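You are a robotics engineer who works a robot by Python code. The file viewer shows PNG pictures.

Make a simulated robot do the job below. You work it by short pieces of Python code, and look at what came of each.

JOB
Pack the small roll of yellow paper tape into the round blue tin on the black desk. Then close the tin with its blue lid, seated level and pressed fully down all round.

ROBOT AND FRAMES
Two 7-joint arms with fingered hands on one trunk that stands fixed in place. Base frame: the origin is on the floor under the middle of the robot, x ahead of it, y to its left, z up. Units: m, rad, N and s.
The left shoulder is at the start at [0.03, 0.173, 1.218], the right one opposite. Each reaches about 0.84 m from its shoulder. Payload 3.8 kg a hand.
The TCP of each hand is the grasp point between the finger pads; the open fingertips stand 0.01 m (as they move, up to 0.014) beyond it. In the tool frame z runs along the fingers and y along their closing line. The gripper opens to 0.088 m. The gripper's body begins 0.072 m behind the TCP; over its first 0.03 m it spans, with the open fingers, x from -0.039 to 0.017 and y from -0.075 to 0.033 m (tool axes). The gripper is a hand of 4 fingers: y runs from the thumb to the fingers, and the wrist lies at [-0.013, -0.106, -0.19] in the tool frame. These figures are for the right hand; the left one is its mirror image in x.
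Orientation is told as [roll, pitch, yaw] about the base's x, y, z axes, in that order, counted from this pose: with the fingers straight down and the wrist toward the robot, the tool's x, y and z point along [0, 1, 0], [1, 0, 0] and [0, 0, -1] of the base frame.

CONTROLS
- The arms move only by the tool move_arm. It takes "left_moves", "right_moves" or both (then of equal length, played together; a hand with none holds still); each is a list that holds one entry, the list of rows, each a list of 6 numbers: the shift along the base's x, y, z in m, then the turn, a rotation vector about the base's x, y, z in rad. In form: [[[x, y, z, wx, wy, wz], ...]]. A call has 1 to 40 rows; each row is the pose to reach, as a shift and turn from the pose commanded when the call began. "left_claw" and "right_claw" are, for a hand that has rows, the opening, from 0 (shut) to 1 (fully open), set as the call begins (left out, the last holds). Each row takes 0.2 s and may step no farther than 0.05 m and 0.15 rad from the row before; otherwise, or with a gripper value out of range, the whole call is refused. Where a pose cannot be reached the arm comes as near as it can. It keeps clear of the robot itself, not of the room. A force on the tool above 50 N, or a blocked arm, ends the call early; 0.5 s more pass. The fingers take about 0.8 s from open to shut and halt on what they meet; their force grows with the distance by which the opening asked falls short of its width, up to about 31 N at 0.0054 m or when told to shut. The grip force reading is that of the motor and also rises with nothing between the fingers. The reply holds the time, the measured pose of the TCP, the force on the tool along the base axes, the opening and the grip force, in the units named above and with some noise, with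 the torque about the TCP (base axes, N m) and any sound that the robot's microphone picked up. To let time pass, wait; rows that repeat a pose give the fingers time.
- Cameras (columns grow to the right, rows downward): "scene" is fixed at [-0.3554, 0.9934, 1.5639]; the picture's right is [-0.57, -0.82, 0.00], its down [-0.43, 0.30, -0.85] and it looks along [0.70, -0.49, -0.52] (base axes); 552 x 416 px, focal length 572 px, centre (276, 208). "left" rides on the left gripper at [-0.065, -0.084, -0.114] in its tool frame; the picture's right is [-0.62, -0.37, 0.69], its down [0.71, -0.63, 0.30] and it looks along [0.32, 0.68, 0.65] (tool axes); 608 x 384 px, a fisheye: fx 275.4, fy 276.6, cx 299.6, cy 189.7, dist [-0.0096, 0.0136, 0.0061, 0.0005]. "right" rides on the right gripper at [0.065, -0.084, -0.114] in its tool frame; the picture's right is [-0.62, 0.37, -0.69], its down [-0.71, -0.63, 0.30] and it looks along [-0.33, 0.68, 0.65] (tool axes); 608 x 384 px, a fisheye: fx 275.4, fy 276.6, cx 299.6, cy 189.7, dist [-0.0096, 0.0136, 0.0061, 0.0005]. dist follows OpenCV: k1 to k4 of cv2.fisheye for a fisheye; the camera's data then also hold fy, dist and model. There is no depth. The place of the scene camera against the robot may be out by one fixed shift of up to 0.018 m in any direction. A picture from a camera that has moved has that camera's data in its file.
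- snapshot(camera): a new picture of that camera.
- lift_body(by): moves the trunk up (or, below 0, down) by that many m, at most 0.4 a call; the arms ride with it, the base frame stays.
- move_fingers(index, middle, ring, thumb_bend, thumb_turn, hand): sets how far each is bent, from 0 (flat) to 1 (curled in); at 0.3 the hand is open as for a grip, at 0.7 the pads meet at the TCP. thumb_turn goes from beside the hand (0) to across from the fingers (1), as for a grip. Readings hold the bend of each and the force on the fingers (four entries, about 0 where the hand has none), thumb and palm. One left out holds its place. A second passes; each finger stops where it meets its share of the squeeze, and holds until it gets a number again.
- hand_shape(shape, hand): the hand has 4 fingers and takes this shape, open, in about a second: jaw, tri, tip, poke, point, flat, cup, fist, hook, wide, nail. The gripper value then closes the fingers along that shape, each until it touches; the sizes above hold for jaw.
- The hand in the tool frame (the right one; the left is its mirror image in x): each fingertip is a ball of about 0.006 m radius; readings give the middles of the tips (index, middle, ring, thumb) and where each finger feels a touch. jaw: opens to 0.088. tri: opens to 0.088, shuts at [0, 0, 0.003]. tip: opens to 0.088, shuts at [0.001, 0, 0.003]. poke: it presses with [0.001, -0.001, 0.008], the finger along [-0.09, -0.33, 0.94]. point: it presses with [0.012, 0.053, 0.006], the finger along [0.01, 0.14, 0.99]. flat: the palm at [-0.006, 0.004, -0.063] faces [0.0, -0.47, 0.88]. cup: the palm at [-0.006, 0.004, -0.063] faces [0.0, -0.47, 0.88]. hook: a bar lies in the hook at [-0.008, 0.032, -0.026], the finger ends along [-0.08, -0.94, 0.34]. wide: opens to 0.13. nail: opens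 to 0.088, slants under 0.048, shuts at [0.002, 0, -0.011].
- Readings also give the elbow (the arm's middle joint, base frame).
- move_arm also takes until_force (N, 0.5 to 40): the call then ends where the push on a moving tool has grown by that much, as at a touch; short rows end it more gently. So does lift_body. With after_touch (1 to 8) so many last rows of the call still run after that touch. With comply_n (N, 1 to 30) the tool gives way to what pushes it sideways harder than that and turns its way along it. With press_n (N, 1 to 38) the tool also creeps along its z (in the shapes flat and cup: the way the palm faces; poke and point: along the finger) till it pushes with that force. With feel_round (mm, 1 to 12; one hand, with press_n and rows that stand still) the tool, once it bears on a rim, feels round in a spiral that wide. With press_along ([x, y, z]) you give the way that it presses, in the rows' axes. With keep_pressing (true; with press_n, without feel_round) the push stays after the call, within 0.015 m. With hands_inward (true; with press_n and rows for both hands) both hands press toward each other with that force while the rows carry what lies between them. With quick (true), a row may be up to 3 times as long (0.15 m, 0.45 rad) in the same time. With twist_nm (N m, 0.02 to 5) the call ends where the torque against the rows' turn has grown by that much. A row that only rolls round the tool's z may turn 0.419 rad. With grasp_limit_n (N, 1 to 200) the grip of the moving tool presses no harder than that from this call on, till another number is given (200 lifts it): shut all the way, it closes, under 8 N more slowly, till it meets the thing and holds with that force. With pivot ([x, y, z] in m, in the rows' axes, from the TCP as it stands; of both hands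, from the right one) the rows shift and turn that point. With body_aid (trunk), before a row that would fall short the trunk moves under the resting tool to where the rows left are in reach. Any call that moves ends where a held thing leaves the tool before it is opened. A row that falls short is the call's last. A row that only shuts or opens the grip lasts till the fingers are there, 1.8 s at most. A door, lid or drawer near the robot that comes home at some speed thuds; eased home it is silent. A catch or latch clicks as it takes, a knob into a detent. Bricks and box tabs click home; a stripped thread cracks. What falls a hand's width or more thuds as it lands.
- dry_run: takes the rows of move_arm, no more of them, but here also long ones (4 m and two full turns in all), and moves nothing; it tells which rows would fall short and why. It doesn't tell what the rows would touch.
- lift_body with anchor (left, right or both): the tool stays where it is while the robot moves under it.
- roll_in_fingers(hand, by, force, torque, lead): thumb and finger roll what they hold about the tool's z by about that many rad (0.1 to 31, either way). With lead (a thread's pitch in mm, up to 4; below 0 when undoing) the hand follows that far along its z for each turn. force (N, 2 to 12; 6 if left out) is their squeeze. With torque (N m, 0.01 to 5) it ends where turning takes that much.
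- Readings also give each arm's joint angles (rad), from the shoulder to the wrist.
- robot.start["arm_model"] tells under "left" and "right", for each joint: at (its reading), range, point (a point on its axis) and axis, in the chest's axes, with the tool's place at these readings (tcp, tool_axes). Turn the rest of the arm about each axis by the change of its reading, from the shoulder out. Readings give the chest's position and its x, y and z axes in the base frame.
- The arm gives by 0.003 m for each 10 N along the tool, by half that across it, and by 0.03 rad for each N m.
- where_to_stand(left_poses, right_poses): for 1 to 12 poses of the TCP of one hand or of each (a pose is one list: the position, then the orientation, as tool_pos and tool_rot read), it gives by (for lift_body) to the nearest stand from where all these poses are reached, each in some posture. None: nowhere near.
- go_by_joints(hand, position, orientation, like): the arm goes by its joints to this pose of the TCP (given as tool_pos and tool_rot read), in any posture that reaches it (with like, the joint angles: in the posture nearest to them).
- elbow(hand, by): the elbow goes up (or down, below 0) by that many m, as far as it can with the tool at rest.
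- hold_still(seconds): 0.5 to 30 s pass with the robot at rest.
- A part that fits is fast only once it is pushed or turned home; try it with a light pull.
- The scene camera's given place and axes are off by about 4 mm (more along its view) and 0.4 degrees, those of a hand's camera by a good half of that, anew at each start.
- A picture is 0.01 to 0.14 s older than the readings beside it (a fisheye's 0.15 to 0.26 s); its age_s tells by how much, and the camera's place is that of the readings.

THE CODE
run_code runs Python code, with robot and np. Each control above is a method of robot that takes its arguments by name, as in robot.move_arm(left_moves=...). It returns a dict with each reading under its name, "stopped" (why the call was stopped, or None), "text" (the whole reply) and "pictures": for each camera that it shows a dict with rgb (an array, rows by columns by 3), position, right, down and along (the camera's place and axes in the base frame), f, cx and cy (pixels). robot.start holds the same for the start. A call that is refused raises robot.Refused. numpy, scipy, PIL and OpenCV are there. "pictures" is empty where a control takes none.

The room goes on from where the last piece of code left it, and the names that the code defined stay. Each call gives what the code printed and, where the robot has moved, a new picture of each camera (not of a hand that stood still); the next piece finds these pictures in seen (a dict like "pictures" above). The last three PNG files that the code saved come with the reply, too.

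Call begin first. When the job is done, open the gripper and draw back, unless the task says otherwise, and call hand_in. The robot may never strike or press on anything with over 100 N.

Request:
begin()

```text
The code runs in /workdir/runs/start0.
time: 0.0
left_tool_pos: [0.2747, 0.4246, 1.0551]
left_tool_rot: [0.002, 0.001, 0.0]
left_force: [-0.1, -0.3, -0.6]
left_torque: [0.03, 0.03, 0.0]
left_gripper_width: 0.0877
left_grip_force: 0.1
left_shape: jaw
left_bend: [0.3, 0.3, 0.3, 0.3, 0.97]
left_finger forces: [0.0, 0.0, 0.0, 0.0, 0.1, 0.0]
left_fingertips: [[-0.0055, 0.0486, 0.0028], [0.009, 0.0502, 0.003], [0.0232, 0.0496, 0.0003], [-0.0002, -0.0499, 0.0005]]
left_joint angles: [1.033, 0.063, -0.009, 2.377, -1.756, -0.4, 0.74]
left_elbow: [0.0599, 0.3281, 1.5019]
right_tool_pos: [0.6128, 0.0163, 1.0804]
right_tool_rot: [0.001, 0.0, 0.002]
right_force: [0.3, 0.0, 0.0]
right_torque: [0.0, 0.01, 0.02]
right_gripper_width: 0.0878
right_grip_force: 0.1
right_shape: jaw
right_bend: [0.3, 0.3, 0.3, 0.3, 0.97]
right_finger forces: [0.0, 0.0, 0.0, 0.1, 0.0, 0.0]
right_fingertips: [[0.0052, 0.0494, 0.0018], [-0.0087, 0.0502, 0.0029], [-0.0227, 0.0493, 0.0008], [0.0001, -0.05, 0.0013]]
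right_joint angles: [-0.616, 0.939, -0.391, 1.452, -0.66, 0.37, 0.908]
right_elbow: [0.2623, -0.0911, 1.4238]
trunk travel left (down, up): [-0.225, 0.365]
chest position: [0.0012, 0.0003, 1.2182]
chest axes: [[1.0, 0.0004, -0.0002], [-0.0004, 1.0, -0.0001], [0.0002, 0.0001, 1.0]]
at 0 s; pictures: scene, right, left
```

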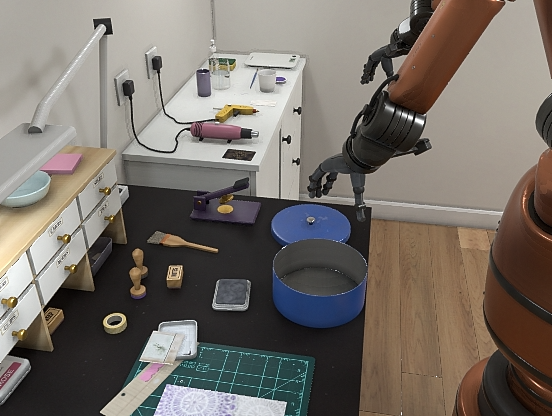

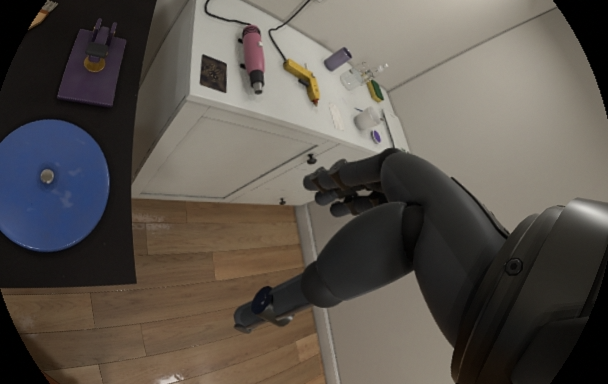

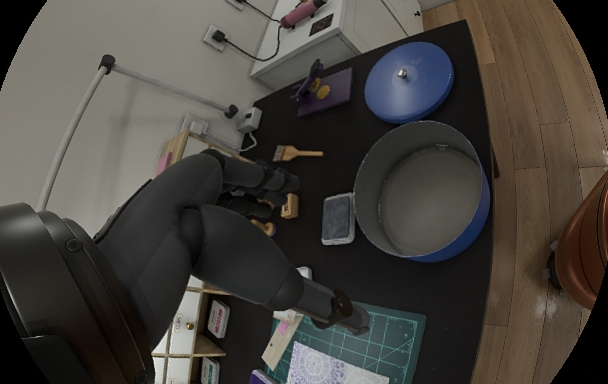

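```python
import numpy as np, cv2
from PIL import Image
print(robot.start.keys())
P0=robot.start['pictures']
for k,v in P0.items():
    print(k,{a:b for a,b in v.items() if a!='rgb'})
print(robot.start['arm_model'])
def up(pic,name,box=None,s=3):
    im=pic['rgb'] if isinstance(pic,dict) else pic
    im=np.asarray(im).astype(np.uint8)
    if box: im=im[box[1]:box[3],box[0]:box[2]]
    Image.fromarray(cv2.resize(im,None,fx=s,fy=s,interpolation=cv2.INTER_CUBIC)).save(name)
up(P0['scene'],'a.png',(0,150,400,416),3)
up(P0['left'],'b.png',(230,0,520,290),4)
up(P0['right'],'c.png',(0,0,200,300),4)
```

```text
dict_keys(['stopped', 'text', 'time', 'left_tool_pos', 'left_tool_rot', 'left_force', 'left_torque', 'left_gripper_width', 'left_grip_force', 'left_shape', 'left_bend', 'left_finger forces', 'left_fingertips', 'left_joint angles', 'left_elbow', 'right_tool_pos', 'right_tool_rot', 'right_force', 'right_torque', 'right_gripper_width', 'right_grip_force', 'right_shape', 'right_bend', 'right_finger forces', 'right_fingertips', 'right_joint angles', 'right_elbow', 'trunk travel left (down, up)', 'chest position', 'chest axes', 'pictures', 'arm_model'])
scene {'position': array([-0.3554,  0.9934,  1.5639]), 'right': array([-0.5743, -0.8187,  0.    ]), 'down': array([-0.427 ,  0.2995, -0.8532]), 'along': array([ 0.6985, -0.49  , -0.5215]), 'f': 571.5, 'cx': 276.0, 'cy': 208.0, 'age_s': 0.054}
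right {'position': array([0.5285, 0.0821, 1.1944]), 'right': array([ 0.37  , -0.6186,  0.693 ]), 'down': array([-0.6294, -0.7157, -0.3029]), 'along': array([ 0.6834, -0.3241, -0.6542]), 'f': 275.4, 'cx': 299.6, 'cy': 189.7, 'fy': 276.6, 'dist': array([-0.0096,  0.0136,  0.0061,  0.0005]), 'model': 'fisheye', 'age_s': 0.204}
left {'position': array([0.1907, 0.3589, 1.1675]), 'right': array([-0.3673, -0.6218, -0.6917]), 'down': array([-0.6308,  0.713 , -0.306 ]), 'along': array([ 0.6835,  0.324 , -0.6541]), 'f': 275.4, 'cx': 299.6, 'cy': 189.7, 'fy': 276.6, 'dist': array([-0.0096,  0.0136,  0.0061,  0.0005]), 'model': 'fisheye', 'age_s': 0.167}
{'left': {'at': [1.03341, 0.06213, -0.0096, 2.37766, -1.7565, -0.39933, 0.73932], 'range': [[-2.25147, 2.25147], [-1.46608, 2.05949], [-2.56563, 2.56563], [0.03491, 2.56563], [-2.86234, 2.86234], [-2.00713, 2.00713], [-3.00197, 3.00197]], 'point': [[0.0297, 0.1191, -0.1483], [0.0297, 0.1733, 0.0003], [0.0328, 0.2112, 0.0892], [0.0577, 0.3277, 0.2841], [0.1024, 0.3825, 0.2111], [0.1681, 0.4356, 0.0272], [0.2103, 0.4357, -0.0287]], 'axis': [[-0.0002, 0.3428, 0.9394], [-0.859, 0.4809, -0.1757], [-0.0316, -0.3922, -0.9193], [-0.8638, 0.4734, -0.1723], [-0.325, -0.2623, 0.9086], [0.5378, 0.739, 0.4058], [-0.602, -0.0004, 0.7985]], 'slides': [False, False, False, False, False, False, False], 'tcp': [0.2741, 0.4231, -0.1626], 'tool_axes': [[-0.0004, 1.0, 0.0002], [1.0, 0.0004, 0.0002], [0.0002, 0.0002, -1.0]]}, 'right': {'at': [-0.61662, 0.93916, -0.39148, 1.45246, -0.65904, 0.37071, 0.9074], 'range': [[-2.25147, 2.25147], [-1.46608, 2.05949], [-2.56563, 2.56563], [0.03491, 2.56563], [-2.86234, 2.86234], [-2.00713, 2.00713], [-3.00197, 3.00197]], 'point': [[0.0297, -0.1194, -0.1483], [0.0297, -0.1736, 0.0002], [0.0934, -0.1508, 0.0694], [0.2656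, -0.0883, 0.2059], [0.3564, -0.0539, 0.1759], [0.506, 0.004, 0.0525], [0.5481, 0.004, -0.0034]], 'axis': [[0.0002, 0.343, -0.9393], [-0.5783, 0.7663, 0.2797], [0.6583, 0.2359, 0.7148], [-0.3507, 0.9364, 0.014], [0.7392, 0.2859, -0.6098], [-0.6294, 0.6156, -0.4742], [0.6021, 0.0004, -0.7985]], 'slides': [False, False, False, False, False, False, False], 'tcp': [0.6119, 0.0166, -0.1372], 'tool_axes': [[-0.0005, 1.0, 0.0001], [1.0, 0.0005, 0.0003], [0.0003, 0.0001, -1.0]]}}
at 0 s; pictures: a.png, b.png, c.png
```

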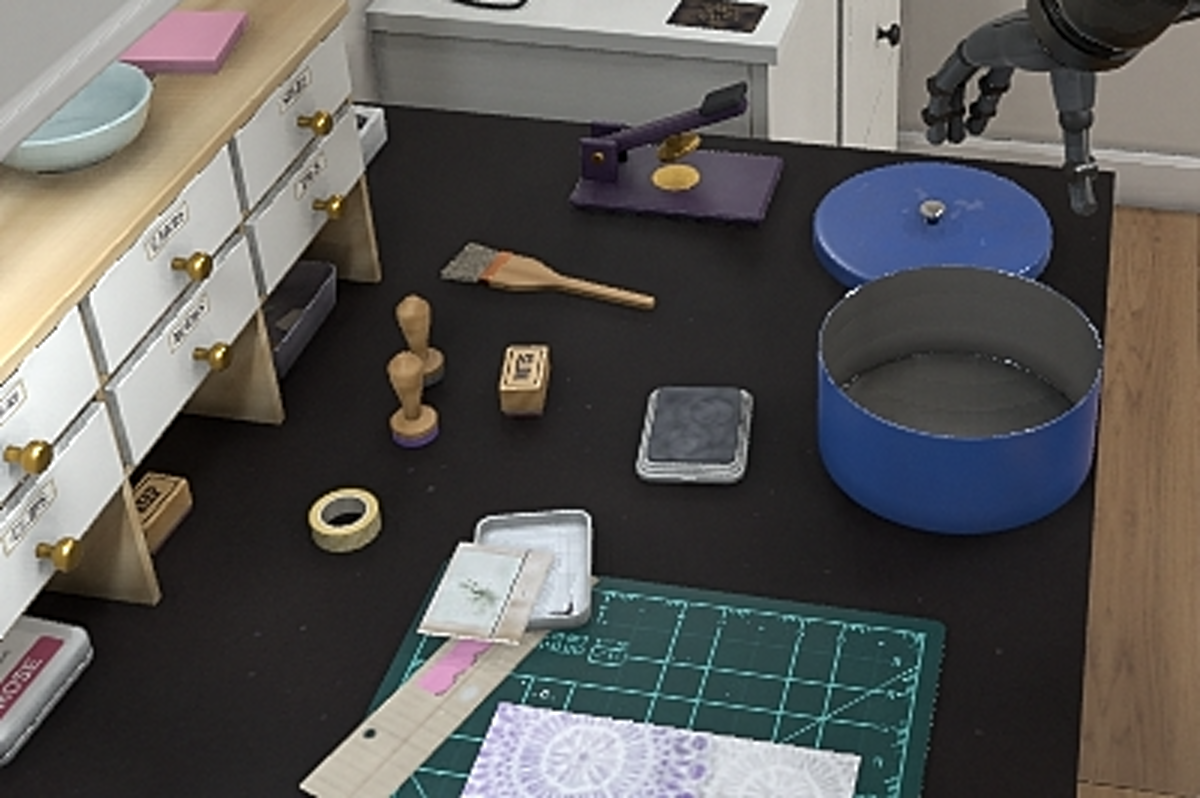

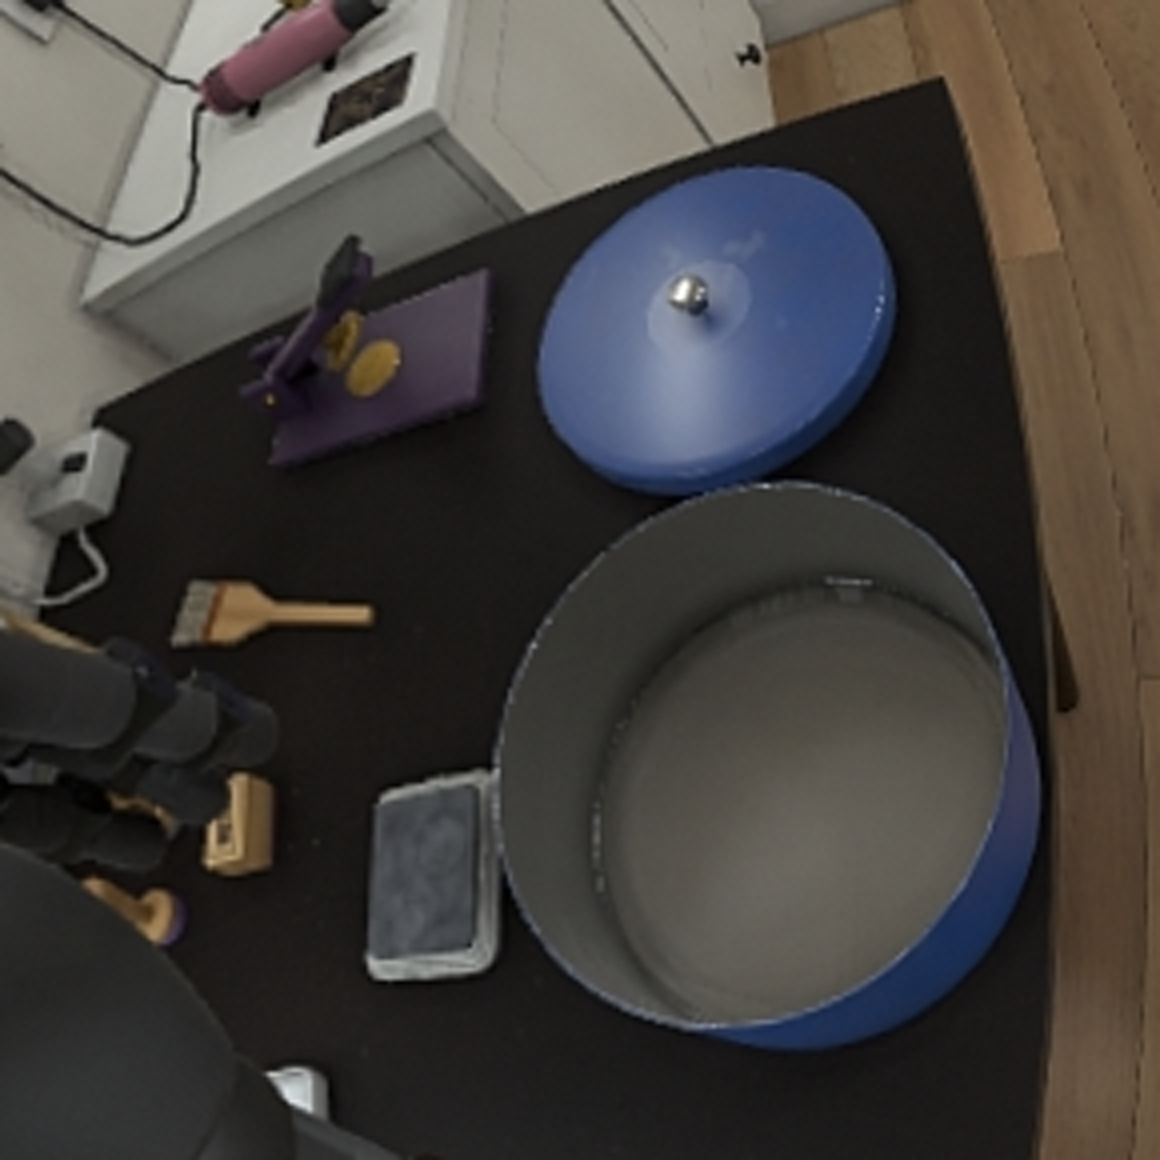

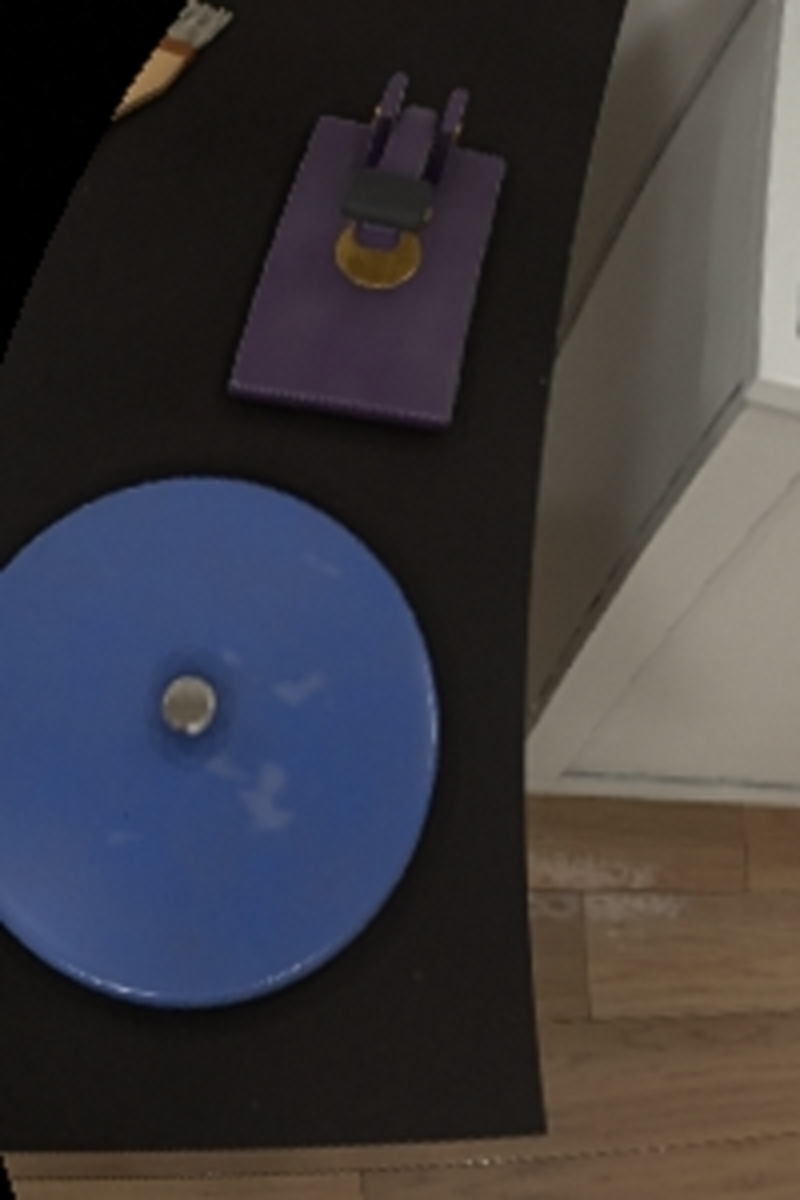

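```python
from scipy.spatial.transform import Rotation as Rot
from scipy.optimize import least_squares
def ray(pic,u,v):
    if pic.get('model')=='fisheye':
        K=np.array([[pic['f'],0,pic['cx']],[0,pic['fy'],pic['cy']],[0,0,1]])
        xd=(u-pic['cx'])/pic['f']; yd=(v-pic['cy'])/pic['fy']
        td=np.hypot(xd,yd); k=pic['dist']; t=td
        for _ in range(20):
            f=t*(1+k[0]*t**2+k[1]*t**4+k[2]*t**6+k[3]*t**8)-td
            df=1+3*k[0]*t**2+5*k[1]*t**4+7*k[2]*t**6+9*k[3]*t**8
            t-=f/df
        d=np.array([np.sin(t)*xd/max(td,1e-9),np.sin(t)*yd/max(td,1e-9),np.cos(t)])
    else:
        d=np.array([(u-pic['cx'])/pic['f'],(v-pic['cy'])/pic['f'],1.])
    w=d[0]*np.array(pic['right'])+d[1]*np.array(pic['down'])+d[2]*np.array(pic['along'])
    return np.array(pic['position']),w/np.linalg.norm(w)
def proj(pic,P):
    P=np.atleast_2d(P)-np.array(pic['position'])
    x=P@np.array(pic['right']);y=P@np.array(pic['down']);z=P@np.array(pic['along'])
    if pic.get('model')=='fisheye':
        r=np.hypot(x,y);t=np.arctan2(r,z);k=pic['dist']
        td=t*(1+k[0]*t**2+k[1]*t**4+k[2]*t**6+k[3]*t**8)
        return np.c_[pic['cx']+pic['f']*td*x/np.maximum(r,1e-9),pic['cy']+pic['fy']*td*y/np.maximum(r,1e-9)]
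    return np.c_[pic['cx']+pic['f']*x/z,pic['cy']+pic['f']*y/z]
def tri(obs):
    A=np.zeros((3,3));b=np.zeros(3);rs=[]
    for pic,u,v in obs:
        o,d=ray(pic,u,v);M=np.eye(3)-np.outer(d,d);A+=M;b+=M@o;rs.append((o,M))
    p=np.linalg.solve(A,b)
    return p,[float(np.linalg.norm(M@(p-o))) for o,M in rs]
def onz(pic,u,v,z):
    o,d=ray(pic,u,v);return o+d*(z-o[2])/d[2]
np.set_printoptions(precision=4,suppress=True)
def cc(x,y,box,s): return (box[0]+(x+.5)/s-.5, box[1]+(y+.5)/s-.5)
S=lambda x,y:(P0['scene'],)+cc(x,y,(0,150),3)
L=lambda x,y:(P0['left'],)+cc(x,y,(230,0),4)
R=lambda x,y:(P0['right'],)+cc(x,y,(0,0),4)
print('knob',tri([S(932,209),L(688,294),R(189,704)]),tri([L(688,294),R(189,704)]))
print('corner',tri([S(1115,172),L(942,78),R(546,1133)]),tri([L(942,78),R(546,1133)]))
print('gold',tri([S(676,178),L(375,367),R(378,256)]),tri([L(375,367),R(378,256)]))
```

```text
knob (array([0.5938, 0.2244, 0.783 ]), [0.0032074191576794125, 0.003552409729648438, 0.001670570218616145]) (array([0.5963, 0.226 , 0.7777]), [6.579226010973113e-05, 6.579226010967961e-05])
corner (array([0.5857, 0.0211, 0.7527]), [0.004555103847747267, 0.0038062667771580684, 0.0016864155554084635]) (array([0.5884, 0.0213, 0.7476]), [0.000669744504413107, 0.0006697445044130654])
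gold (array([0.7863, 0.3586, 0.7639]), [0.0024180025444125223, 0.002211201088323544, 0.0013659188105384068]) (array([0.7881, 0.3599, 0.7603]), [0.000561164781543079, 0.0005611647815429367])
at 0 s; pictures: none, as the robot has not moved
```

```python
def circ(c,r,n=360):
    a=np.linspace(0,2*np.pi,n,endpoint=False);return np.c_[c[0]+r*np.cos(a),c[1]+r*np.sin(a),np.full(n,c[2])]
def fitc(obs,x0):
    def f(x):
        out=[]
        for pic,u,v in obs:
            p=onz(pic,u,v,x[2]);out.append(np.hypot(*(p[:2]-x[:2]))-x[3])
        return out
    r=least_squares(f,x0);return r.x,np.std(r.fun)
obs=[S(820,348),S(850,291),S(940,266),S(1020,278),S(1103,360),S(1070,408),S(965,437),S(880,421),
 L(497,780),L(540,630),L(620,540),L(780,482),L(900,515),L(985,620),L(1008,720),L(975,870),L(880,975),L(720,1028),L(600,995),L(525,910)]
print(fitc(obs,[.4,.35,.85,.1]))
for z in (.745,.75,.765): print('tape',onz(*S(345,510),z+.015))
print('desk edge',onz(*S(1115,172),.752),onz(*S(1077,795),.752),onz(*L(1035,1150),.747),onz(*L(95,415),.747))
for n,p in dict(stamp1=(413,432),stamp2=(422,372),block=(523,400),pad=(695,450),tray=(540,570),leg=(160,602),leg2=(283,422),leg3=(380,280),card=(460,550),brush=(550,285)).items(): print(n,onz(*S(*p),.752))
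```

```text
(array([0.3765, 0.3715, 0.8401, 0.0968]), np.float64(0.0015839093661324652))
tape [0.5524 0.7594 0.76  ]
tape [0.5468 0.7608 0.765 ]
tape [0.5299 0.7652 0.78  ]
desk edge [0.5868 0.0143 0.752 ] [0.0955 0.5042 0.752 ] [0.217  0.3903 0.747 ] [1.117  0.5536 0.747 ]
stamp1 [0.6121 0.6853 0.752 ]
stamp2 [0.6743 0.651  0.752 ]
block [0.5994 0.603  0.752 ]
pad [0.4769 0.5273 0.752 ]
tray [0.4326 0.6734 0.752 ]
leg [0.5475 0.8873 0.752 ]
leg2 [0.6776 0.7589 0.752 ]
leg3 [0.8088 0.6294 0.752 ]
card [0.4801 0.7087 0.752 ]
brush [0.7218 0.5178 0.752 ]
at 0 s; pictures: none, as the robot has not moved
```

```python
s0=P0['scene'];l0=P0['left']
print('lamp elbow',tri([(s0,103,27),(l0,107,63)]))
# lamp arm: intersect scene ray of its end with plane of left camera rays
o,d=ray(s0,37,128)
o1,d1=ray(l0,107,63);_,d2=ray(l0,42,205);n=np.cross(d1,d2)
t=((o1-o)@n)/(d@n);print('lamp end',o+t*d)
pe=o+t*d
for uv in [(75,128),(75,137),(0,200),(0,140),(25,124)]: print(uv,onz(s0,*uv,pe[2]-0.01))
for uv in [(116,150),(0,280)]: print('shelf',onz(s0,*uv,.95))
for yaw in (0,.4,.8,1.2):
    print(yaw,robot.where_to_stand(left_poses=[[.55,.76,.76,0,0,yaw],[.55,.76,.9,0,0,yaw],[.376,.372,.77,0,0,yaw]]))
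up(l0,'a.png',None,2);up(s0,'b.png',None,2)
```

```text
lamp elbow (array([0.8742, 0.5841, 1.2535]), [0.004258384034415255, 0.004258384034414994])
lamp end [0.4214 0.8459 1.2511]
(75, 128) [0.4156 0.7975 1.2411]
(75, 137) [0.3854 0.8075 1.2411]
(0, 200) [0.2666 0.9308 1.2411]
(0, 140) [0.4337 0.8933 1.2411]
(25, 124) [0.4706 0.8512 1.2411]
shelf [0.9187 0.5824 0.95  ]
shelf [0.5445 0.9379 0.95  ]
0 {'stopped': None, 'text': 'by: None', 'by': None, 'pictures': {}}
0.4 {'stopped': None, 'text': 'by: None', 'by': None, 'pictures': {}}
0.8 {'stopped': None, 'text': 'by: None', 'by': None, 'pictures': {}}
1.2 {'stopped': None, 'text': 'by: None', 'by': None, 'pictures': {}}
at 0 s; pictures: scene, a.png, b.png
```

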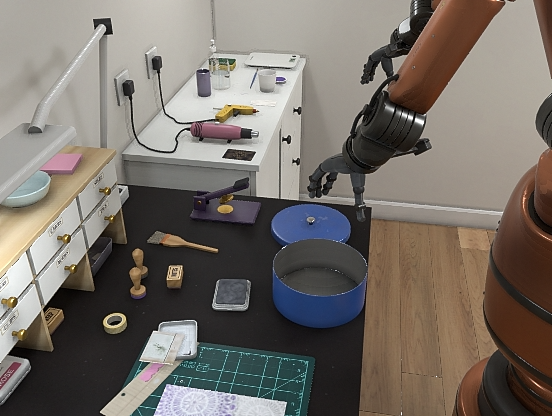

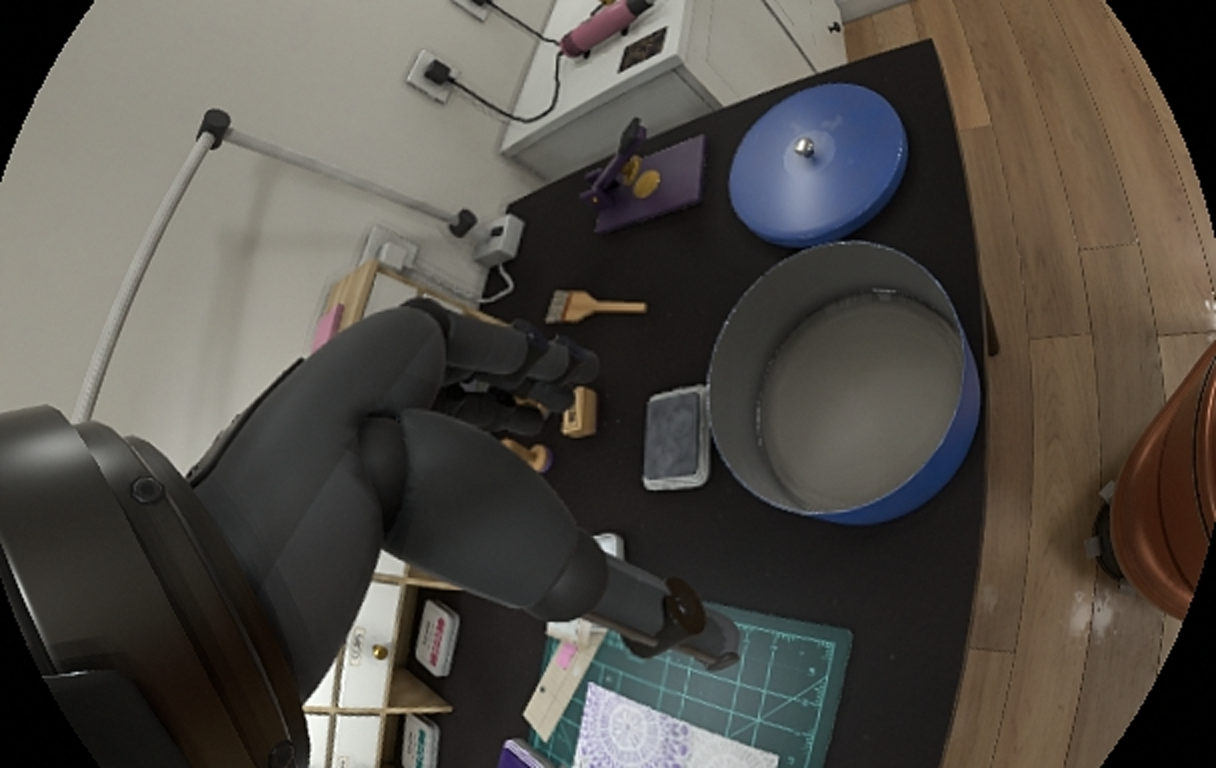

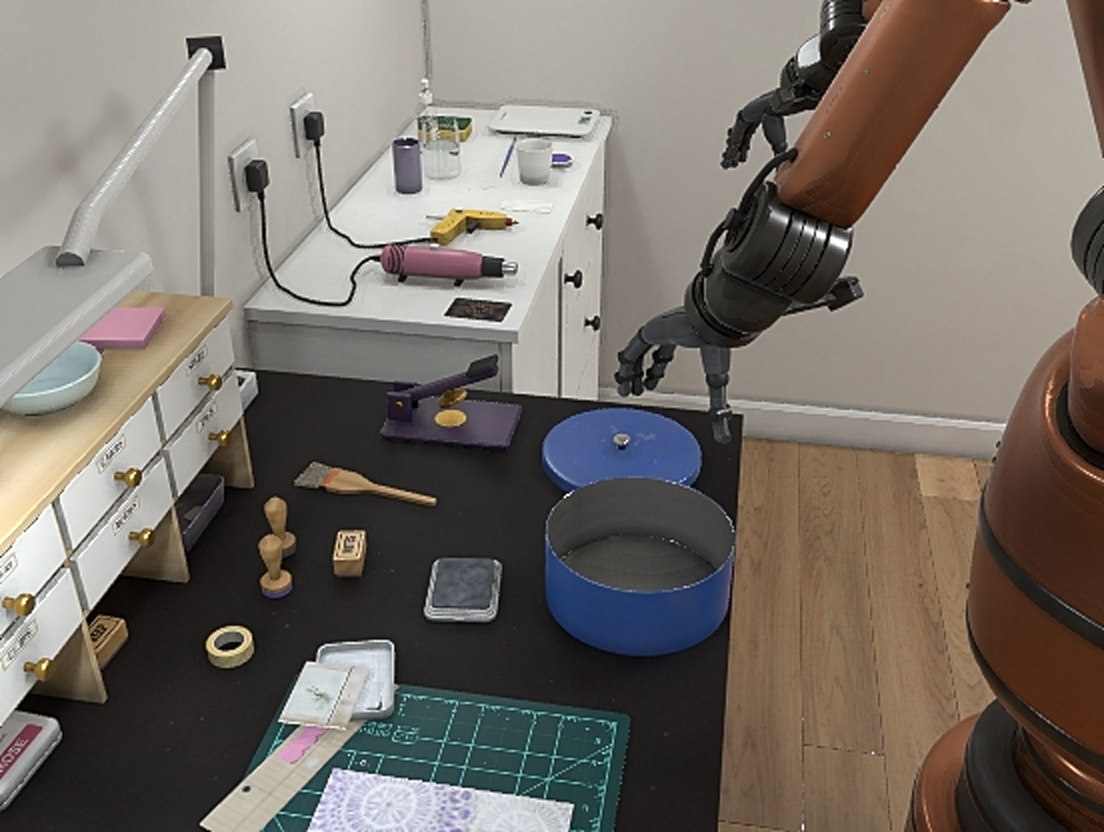

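```python
AM=robot.start['arm_model']
R0=np.array([[0,1,0],[1,0,0],[0,0,-1.]]).T
def Rt(rpy): return Rot.from_euler('xyz',rpy).as_matrix()@R0
def rpy_of(Rm): return Rot.from_matrix(Rm@R0.T).as_euler('xyz')
def fk(hand,q,chest=np.array([0.0012,0.0003,1.2182])):
    m=AM[hand];Rm=np.eye(3);t=np.zeros(3);pts=[]
    for i in range(7):
        p=np.array(m['point'][i]);a=np.array(m['axis'][i]);a=a/np.linalg.norm(a)
        pts.append(Rm@p+t+chest)
        Ri=Rot.from_rotvec(a*(q[i]-m['at'][i])).as_matrix()
        t=Rm@(p-Ri@p)+t;Rm=Rm@Ri
    return Rm@np.array(m['tcp'])+t+chest,Rm@np.array(m['tool_axes']).T,np.array(pts)
for e in (0.035,0.1,0.2,0.3,0.4,0.5,0.7):
    q=np.array(AM['left']['at']);q[3]=e;_,_,pts=fk('left',q);print(e,np.linalg.norm(pts[5]-pts[1]))
sh=np.array([0.031,0.1736,0.995]);wl=np.array([0.013,-0.106,-0.19])
T=np.array([.55,.76,.76])
for tx in (0,10,20,30):
  for ty in (0,-15,-25,-35,-45,15,25,35):
    best=min((np.linalg.norm(T+Rot.from_euler('z',y).as_matrix()@R0@Rot.from_euler('YX',np.radians([ty,-tx])).as_matrix()@wl-sh),y) for y in np.arange(-1.5,2.5,.05))
    print(tx,ty,np.round(best,3),end=' | ')
  print()
```

```text
0.035 0.6211018749690439
0.1 0.6227269307108689
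0.2 0.6239443764024261
0.3 0.623604708237804
0.4 0.6217087791771925
0.5 0.6182613503566042
0.7 0.6067505019888265
0 0 [0.678 0.95 ] | 0 -15 [0.663 1.35 ] | 0 -25 [0.646 1.55 ] | 0 -35 [0.629 1.7  ] | 0 -45 [0.615 1.8  ] | 0 15 [0.673 0.5  ] | 0 25 [0.659 0.25 ] | 0 35 [0.643 0.1  ] | 
10 0 [0.648 0.95 ] | 10 -15 [0.639 1.25 ] | 10 -25 [0.629 1.4  ] | 10 -35 [0.618 1.5  ] | 10 -45 [0.608 1.6  ] | 10 15 [0.646 0.6  ] | 10 25 [0.638 0.45 ] | 10 35 [0.627 0.3  ] | 
20 0 [0.625 0.95 ] | 20 -15 [0.62 1.15] | 20 -25 [0.614 1.25 ] | 20 -35 [0.608 1.35 ] | 20 -45 [0.603 1.45 ] | 20 15 [0.624 0.7  ] | 20 25 [0.62 0.55] | 20 35 [0.614 0.45 ] | 
30 0 [0.609 0.9  ] | 30 -15 [0.606 1.05 ] | 30 -25 [0.604 1.15 ] | 30 -35 [0.601 1.25 ] | 30 -45 [0.6 1.3] | 30 15 [0.608 0.75 ] | 30 25 [0.607 0.65 ] | 30 35 [0.604 0.55 ] |
at 0 s; pictures: none, as the robot has not moved
```

```python
last=dict(robot.start)
def rec(r,show=True,hand='left'):
    last.update({k:v for k,v in r.items() if k!='pictures'})
    if show:
        print('stopped:',r.get('stopped'),'| pos',r[hand+'_tool_pos'],'rot',r[hand+'_tool_rot'],'F',r[hand+'_force'],'T',r[hand+'_torque'],'w',r[hand+'_gripper_width'],'g',r[hand+'_grip_force'],'ff',r[hand+'_finger forces'])
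        ex=[l for l in r['text'].split('\n') if not l.startswith(('left_','right_','time','chest','trunk'))]
        if ex: print('   ',ex)
    return r
for shp in ('tip','nail','tri'):
    r=rec(robot.hand_shape(shape=shp,hand='left'));print(shp,r['left_fingertips'],r['left_bend'])
    for c in (0.5,0.15):
        r=robot.move_arm(left_moves=[[[0]*6]*4],left_claw=c);print('  ',c,r['left_gripper_width'],r['left_fingertips'],r['left_bend'])
    if shp=='tip': pa=r['pictures']
up(pa['scene'],'a.png',(270,100,450,250),5);up(pa['left'],'b.png',None,2)
print(r['text'])
```

```text
stopped: None | pos [0.2749, 0.4245, 1.0551] rot [0.002, 0.001, 0.0] F [-0.2, 0.2, -0.9] T [-0.03, -0.02, -0.01] w 0.0881 g 0.0 ff [0.0, 0.0, 0.0, 0.0, 0.1, 0.0]
tip [[-0.0001, 0.0501, 0.0019], [0.007, -0.0026, -0.0352], [0.021, -0.0062, -0.0419], [-0.0002, -0.0499, 0.0005]] [0.31, 0.9, 0.92, 0.33, 0.97]
   0.5 0.0431 [[-0.0001, 0.0275, 0.0031], [0.0078, -0.003, -0.0397], [0.0216, -0.0057, -0.0452], [-0.0006, -0.0288, 0.003]] [0.5, 0.93, 0.95, 0.51, 1.0]
   0.15 0.0135 [[-0.0012, 0.0129, 0.0038], [0.0079, -0.0028, -0.0398], [0.0216, -0.0057, -0.0452], [0.0, -0.013, 0.0013]] [0.64, 0.93, 0.95, 0.64, 1.0]
stopped: None | pos [0.2749, 0.4245, 1.0551] rot [0.002, 0.001, 0.0] F [0.5, -0.4, 0.0] T [0.04, -0.05, 0.02] w 0.087 g 0.1 ff [0.0, 0.1, 0.0, 0.1, 0.0, 0.0]
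nail [[-0.0005, 0.0483, 0.0021], [0.0079, -0.0028, -0.0398], [0.0216, -0.0057, -0.0452], [-0.0001, -0.0494, 0.0019]] [0.31, 0.93, 0.95, 0.33, 0.97]
   0.5 0.0438 [[-0.0009, 0.0276, -0.0111], [0.0068, -0.003, -0.0402], [0.0211, -0.0047, -0.0477], [-0.0007, -0.0282, -0.0123]] [0.57, 0.93, 0.95, 0.38, 1.0]
   0.15 0.0126 [[-0.0025, 0.013, -0.0102], [0.0068, -0.003, -0.0402], [0.0211, -0.0047, -0.0477], [-0.0017, -0.0129, -0.0119]] [0.72, 0.93, 0.95, 0.5, 1.0]
stopped: None | pos [0.2749, 0.4245, 1.0551] rot [0.002, 0.001, 0.0] F [0.5, 0.1, -0.4] T [0.0, 0.04, -0.01] w 0.0787 g 0.1 ff [0.1, 0.0, 0.0, 0.0, 0.0, 0.0]
tri [[-0.0064, 0.0478, 0.0017], [0.0077, 0.0449, 0.0039], [0.0211, -0.0047, -0.0477], [-0.0011, -0.048, 0.0022]] [0.32, 0.35, 0.95, 0.34, 0.98]
   0.5 0.0431 [[-0.0087, 0.0274, 0.0032], [0.0079, 0.0279, 0.0034], [0.0211, -0.0047, -0.0477], [0.0006, -0.0289, 0.0014]] [0.5, 0.5, 0.95, 0.5, 1.0]
   0.15 0.0124 [[-0.0071, 0.0119, 0.0035], [0.0069, 0.0127, 0.0036], [0.0218, -0.0063, -0.0457], [0.0, -0.0126, 0.0019]] [0.64, 0.64, 0.95, 0.64, 1.0]
Traceback (most recent call last):
  File "code6", line 15, in <module>
    up(pa['scene'],'a.png',(270,100,450,250),5);up(pa['left'],'b.png',None,2)
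       ~~^^^^^^^^^
KeyError: 'scene'
at 13 s; pictures: scene, left
```

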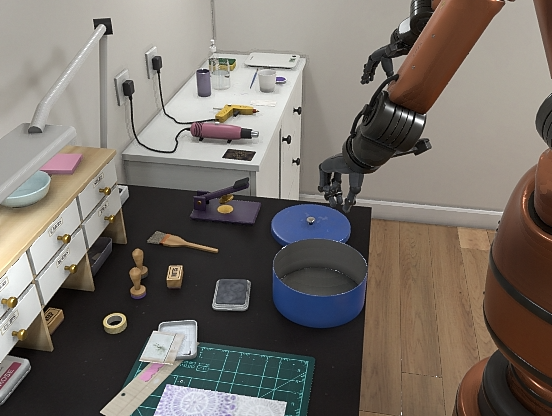

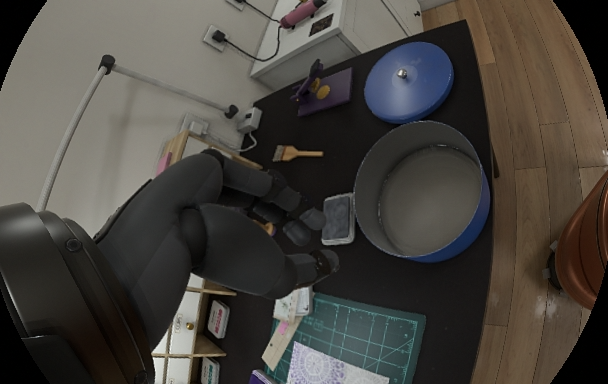

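```python
def pose(hand='left'): return np.array(last[hand+'_tool_pos']),Rt(last[hand+'_tool_rot'])
def rows_to(p,Rm=None,hand='left',step=0.03,rstep=0.1,hold=0):
    p0,Rc=pose(hand);dp=np.array(p)-p0
    w=np.zeros(3) if Rm is None else Rot.from_matrix(Rm@Rc.T).as_rotvec()
    n=int(max(1,np.ceil(np.linalg.norm(dp)/step),np.ceil(np.linalg.norm(w)/rstep)))
    rows=[list(map(float,np.r_[dp,w]*(i+1)/n)) for i in range(n)]
    return rows+[rows[-1]]*hold
def goto(p,Rm=None,hand='left',step=0.03,rstep=0.1,hold=0,show=True,**kw):
    r=rec(robot.move_arm(**{hand+'_moves':[rows_to(p,Rm,hand,step,rstep,hold)]},**kw),show,hand);return r
def dry(p,Rm=None,hand='left'):
    r=robot.dry_run(**{hand+'_moves':[rows_to(p,Rm,hand,0.04,0.14)]});print(r['text']);return r
def rel(d,n=1,w=(0,0,0),hand='left',hold=0,show=True,**kw):
    rows=[list(map(float,np.r_[d,w]*(i+1)/n)) for i in range(n)];rows+=[rows[-1]]*hold
    return rec(robot.move_arm(**{hand+'_moves':[rows]},**kw),show,hand)
def snap(c):
    return robot.snapshot(camera=c)['pictures'][c]
def Rtool(yaw,tx=0,ty=0): return Rot.from_euler('z',yaw).as_matrix()@R0@Rot.from_euler('YX',np.radians([ty,-tx])).as_matrix()
rec(robot.hand_shape(shape='tip',hand='left'))
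r=rec(robot.lift_body(by=-0.21,anchor='both'));print(r['text'])
dry([.42,.60,.92],Rtool(0.9))
```

```text
stopped: None | pos [0.2749, 0.4245, 1.0551] rot [0.002, 0.001, 0.0] F [-0.8, 0.0, 1.0] T [-0.01, 0.03, 0.03] w 0.0764 g 0.1 ff [0.0, 0.0, 0.1, 0.0, 0.0, 0.0]
stopped: None | pos [0.2751, 0.424, 1.0558] rot [0.004, 0.001, 0.0] F [-0.2, -0.7, 0.6] T [-0.02, 0.01, -0.01] w 0.0861 g 0.0 ff [0.0, 0.0, 0.0, 0.1, 0.1, 0.0]
time: 17.5
left_tool_pos: [0.2751, 0.424, 1.0558]
left_tool_rot: [0.004, 0.001, 0.0]
left_force: [-0.2, -0.7, 0.6]
left_torque: [-0.02, 0.01, -0.01]
left_gripper_width: 0.0861
left_grip_force: 0.0
left_shape: tip
left_bend: [0.3, 0.93, 0.95, 0.32, 0.97]
left_finger forces: [0.0, 0.0, 0.0, 0.1, 0.1, 0.0]
left_fingertips: [[0.0001, 0.0491, 0.0015], [0.007, -0.0033, -0.0392], [0.0218, -0.0063, -0.0457], [-0.0005, -0.0496, 0.0012]]
left_joint angles: [1.143, -0.38, 0.185, 2.065, -2.601, -0.866, 1.843]
left_elbow: [0.0019, 0.2045, 1.3294]
right_tool_pos: [0.6128, 0.0162, 1.0806]
right_tool_rot: [0.001, 0.001, 0.002]
right_force: [0.5, -0.5, -0.3]
right_torque: [-0.02, 0.02, -0.01]
right_gripper_width: 0.0878
right_grip_force: 0.1
right_shape: jaw
right_bend: [0.3, 0.3, 0.3, 0.3, 0.97]
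right_finger forces: [0.1, 0.1, 0.0, 0.1, 0.0, 0.0]
right_fingertips: [[0.0052, 0.0494, 0.0018], [-0.0087, 0.0502, 0.0029], [-0.0227, 0.0493, 0.0008], [0.0001, -0.05, 0.0013]]
right_joint angles: [-0.595, 0.744, -0.199, 1.054, -0.52, 0.941, 0.583]
right_elbow: [0.2373, -0.1267, 1.2562]
trunk travel left (down, up): [-0.015, 0.575]
chest position: [0.0005, 0.0002, 1.0098]
chest axes: [[1.0, 0.0, -0.0003], [0.0, 1.0, -0.0001], [0.0003, 0.0001, 1.0]]
left hand would fall short: row 4, 5, 6, 7 (row 4: joint 1, 5 at its end (1 is at the shoulder); short by 0.005 m and 0.017 rad; another posture of the arm reaches the last pose; with body_aid the robot looks for a place from which the rows are in reach)
left fingertips at the last pose, as now bent (base frame): [[0.45, 0.638, 0.917], [0.412, 0.601, 0.958], [0.399, 0.608, 0.965], [0.388, 0.56, 0.918]]
at 17 s; pictures: scene, left
```

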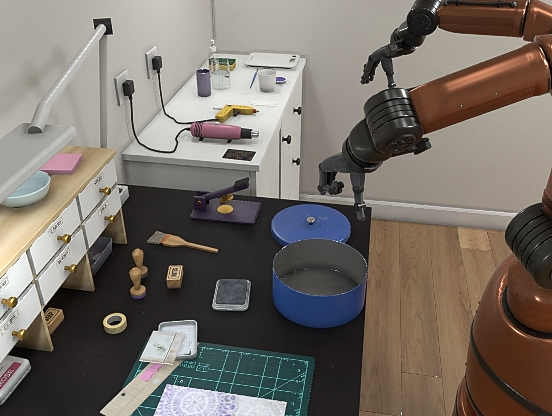

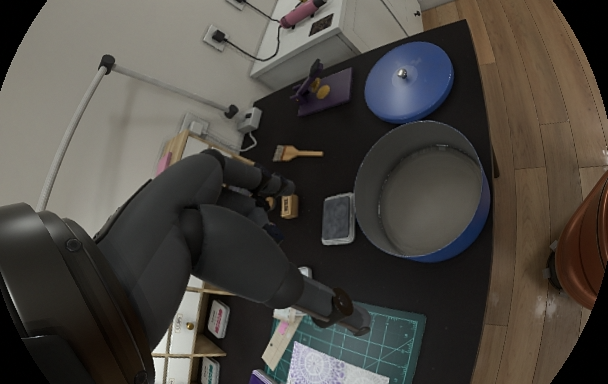

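```python
def ik(hand,p,Rm,q0,chest=None,wm=0.002):
    chest=np.array(last['chest position']) if chest is None else np.array(chest)
    rg=np.array(AM[hand]['range']);mid=rg.mean(1);half=(rg[:,1]-rg[:,0])/2
    def f(q):
        a,b,_=fk(hand,q,chest)
        return np.r_[a-p,0.2*Rot.from_matrix(b@Rm.T).as_rotvec(),wm*((q-mid)/half)**3]
    r=least_squares(f,np.clip(q0,rg[:,0]+.02,rg[:,1]-.02),bounds=(rg[:,0]+.01,rg[:,1]-.01),max_nfev=80)
    return r.x,np.linalg.norm(r.fun[:6]),fk(hand,r.x,chest)[2]
rng=np.random.default_rng(0)
def iks(hand,p,Rm,n=14,chest=None):
    rg=np.array(AM[hand]['range']);out=[]
    for i in range(n):
        q,e,pts=ik(hand,np.array(p),Rm,rng.uniform(rg[:,0],rg[:,1])*.8,chest)
        if e<0.002 and not any(np.abs(q-o[0]).max()<.35 for o in out): out.append((q,e,pts[3]))
    for o in out: print('  ',np.round(o[0],2),round(o[1],4),np.round(o[2],3))
    return out
print('view');iks('left',[.42,.60,.92],Rtool(0.9))
print('grasp a');iks('left',[.537,.745,.76],Rtool(0.9,25,0))
print('grasp b');iks('left',[.55,.76,.76],Rtool(1.6,10,-40))
print('tin');iks('left',[.376,.372,.77],Rtool(0.6))
```

```text
view
   [ 0.4   0.37 -0.47  1.61 -0.34  0.31  0.34] 0.0 [0.16  0.34  1.257]
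   [ 1.42  0.48  0.92  1.61  1.8  -0.66 -2.15] 0.0 [0.083 0.42  1.214]
grasp a
   [ 0.79  1.14 -0.2   0.79  0.42 -0.14 -0.43] 0.0 [0.241 0.419 1.03 ]
   [ 0.9   1.13  0.09  0.79  0.7  -0.2  -0.97] 0.0 [0.223 0.433 1.026]
   [-1.94 -1.34 -2.03  0.79  0.67 -0.47 -1.89] 0.0 [0.173 0.462 0.969]
   [ 1.07  1.19  0.56  0.79 -2.35  0.32  1.67] 0.0001 [0.197 0.452 1.008]
grasp b
   [ 0.61  1.43 -1.24  0.54 -1.99 -0.19 -2.39] 0.0 [0.275 0.383 0.969]
   [-2.06 -1.39 -2.06  0.54 -2.31  0.53  2.02] 0.0001 [0.209 0.439 0.956]
   [ 1.02  1.32  0.71  0.54  1.08 -0.45 -1.  ] 0.0 [0.217 0.436 0.971]
   [ 0.66  1.35 -0.86  0.54  0.27  0.12  1.27] 0.0 [0.267 0.393 0.982]
   [-2.05 -1.42 -1.94  0.54  0.76 -0.56 -1.17] 0.0001 [0.207 0.439 0.95 ]
   [ 0.82  1.26 -0.13  0.54 -1.36  0.23  2.23] 0.0 [0.244 0.416 0.99 ]
tin
   [-0.    0.53 -0.64  2.38  0.07 -0.51 -0.  ] 0.0 [0.219 0.283 1.25 ]
   [ 0.59  0.44  0.03  2.38  0.46 -0.6  -0.57] 0.0 [0.173 0.356 1.237]
   [-0.28  0.7  -0.98  2.38 -0.28 -0.54  0.49] 0.0 [0.253 0.222 1.241]
   [ 1.47  0.78  1.07  2.38 -2.36  0.98  1.86] 0.0 [0.086 0.468 1.135]
at 17 s; pictures: none, as the robot has not moved
```

```python
qt,e,pts=ik('left',np.array([.36,.50,1.03]),Rtool(0.8),np.array([.5,.2,-.3,1.8,0,.4,0]));print(qt,e,pts[3])
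q0=np.array(last['left_joint angles'])
for s in np.linspace(0,1,11):
    a,b,pts=fk('left',q0+(qt-q0)*s,np.array(last['chest position']));print(round(s,1),a,'cam',a+b@np.array([-.065,-.084,-.114]),'elb',pts[3])
```

```text
[ 0.4425 -0.0996 -0.1516  1.9163 -0.6996  0.5524  0.5712] 1.6515381376836176e-06 [0.0303 0.2903 1.3126]
0.0 [0.2749 0.4229 1.0566] cam [0.191  0.358  1.1707] elb [-0.0001  0.2035  1.3316]
0.1 [0.3152 0.4422 1.0765] cam [0.2149 0.3672 1.1694] elb [-0.0025  0.2144  1.3301]
0.2 [0.3455 0.4645 1.097 ] cam [0.2389 0.3775 1.17  ] elb [-0.0036  0.2252  1.3285]
0.3 [0.366  0.4887 1.1138] cam [0.2616 0.3885 1.1716] elb [-0.0033  0.2356  1.3266]
0.4 [0.3774 0.5125 1.1237] cam [0.2818 0.3996 1.1727] elb [-0.0018  0.2457  1.3246]
0.5 [0.3815 0.5331 1.1246] cam [0.2991 0.4097 1.1721] elb [0.001  0.2551 1.3226]
0.6 [0.3804 0.5475 1.1161] cam [0.3134 0.4171 1.169 ] elb [0.0049 0.2639 1.3205]
0.7 [0.3762 0.5529 1.0995] cam [0.3251 0.4204 1.1636] elb [0.0099 0.2719 1.3184]
0.8 [0.3706 0.5473 1.0772] cam [0.3345 0.4181 1.1565] elb [0.0159 0.2791 1.3164]
0.9 [0.3649 0.5296 1.0528] cam [0.342  0.4094 1.1493] elb [0.0227 0.2852 1.3144]
1.0 [0.36 0.5  1.03] cam [0.3481 0.3945 1.144 ] elb [0.0303 0.2903 1.3126]
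at 17 s; pictures: none, as the robot has not moved
```

```python
r=rec(robot.go_by_joints(hand='left',position=[.36,.50,1.03],orientation=[0,0,0.8],like=list(map(float,qt))));print(r['left_joint angles'])
V1=snap('left')
dry([.42,.60,.93],Rtool(0.9))
```

```text
stopped: None | pos [0.3589, 0.4994, 1.0299] rot [0.001, 0.0, 0.804] F [0.0, -0.4, -0.4] T [-0.01, -0.01, -0.02] w 0.086 g 0.1 ff [0.0, 0.1, 0.0, 0.0, 0.0, 0.1]
[0.449, -0.101, -0.143, 1.913, -0.698, 0.557, 0.572]
every row is in reach
left fingertips at the last pose, as now bent (base frame): [[0.452, 0.639, 0.928], [0.414, 0.603, 0.969], [0.401, 0.609, 0.976], [0.39, 0.562, 0.929]]
at 21 s; pictures: scene, left
```

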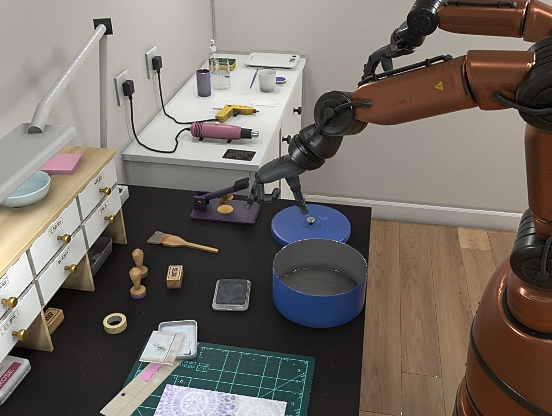

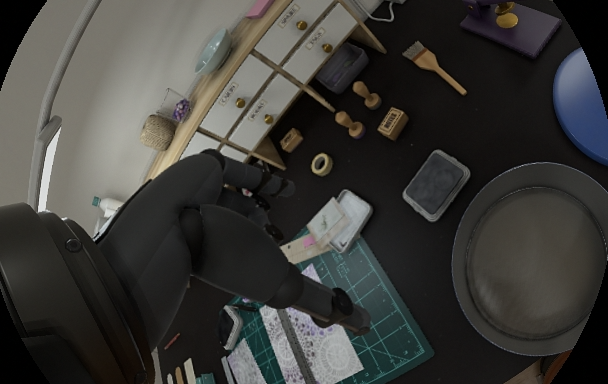

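```python
goto([.43,.62,.92],Rtool(0.9),hold=2);V2=snap('left')
dry([.48,.70,.86],Rtool(0.95,15))
up(V2,'a.png',None,2)
```

```text
stopped: None | pos [0.4303, 0.6199, 0.9201] rot [-0.001, 0.003, 0.894] F [0.3, 0.4, -0.3] T [0.02, 0.0, 0.0] w 0.086 g 0.1 ff [0.0, 0.1, 0.1, 0.1, 0.0, 0.0]
    ["left joints allow a turn about the tool's z of: [1.396, -1.571]"]
every row is in reach
left fingertips at the last pose, as now bent (base frame): [[0.509, 0.74, 0.871], [0.467, 0.694, 0.897], [0.453, 0.698, 0.903], [0.453, 0.662, 0.846]]
at 22 s; pictures: scene, left, a.png
```

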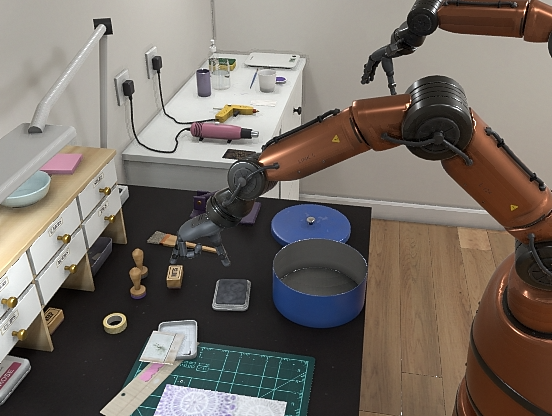

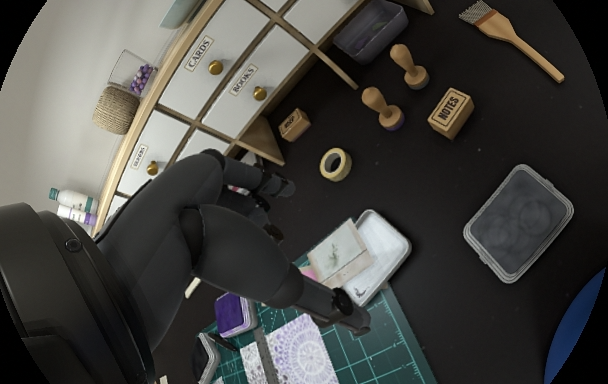

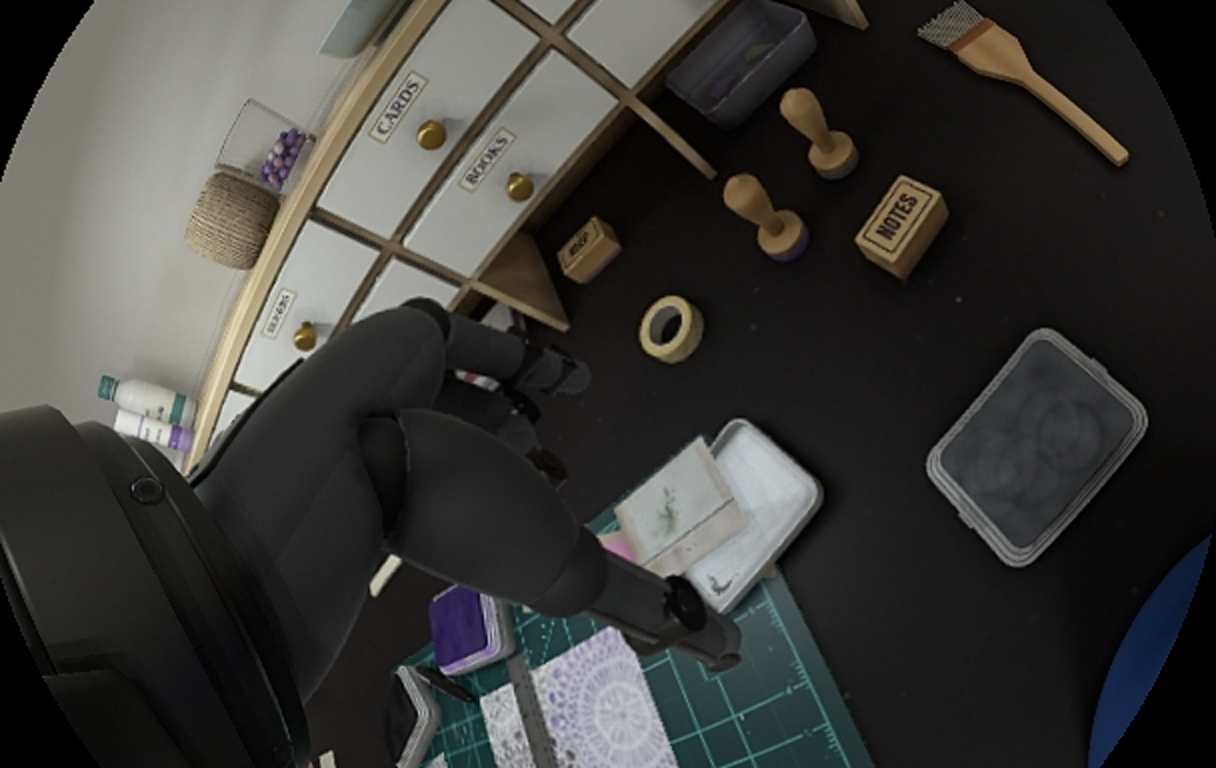

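```python
goto([.49,.70,.845],Rtool(1.15,15,-15),hold=2);V3=snap('left')
def crop(pic,P,h,s):
    u,v=proj(pic,P)[0];b=(int(u)-h,int(v)-h);im=np.asarray(pic['rgb']).astype(np.uint8)
    im=cv2.copyMakeBorder(im,200,200,200,200,cv2.BORDER_CONSTANT)[b[1]+200:b[1]+200+2*h,b[0]+200:b[0]+200+2*h]
    return cv2.resize(im,None,fx=s,fy=s,interpolation=cv2.INTER_CUBIC),b
ims=[];bx=[]
for pic in (V1,V2,V3,s0):
    im,b=crop(pic,np.array([.55,.76,.76]),35,7);ims.append(im);bx.append(b)
Image.fromarray(np.vstack([np.hstack(ims[:2]),np.hstack(ims[2:])])).save('a.png');print(bx)
```

```text
stopped: None | pos [0.4913, 0.7002, 0.8437] rot [-0.274, -0.255, 1.224] F [0.1, 0.2, 0.8] T [0.03, 0.02, -0.02] w 0.086 g 0.0 ff [0.1, 0.0, 0.0, 0.1, 0.0, 0.0]
    ["left joints allow a turn about the tool's z of: [0.349, -1.047]"]
[(289, 124), (303, 122), (336, 179), (79, 285)]
at 24 s; pictures: scene, left, a.png
```

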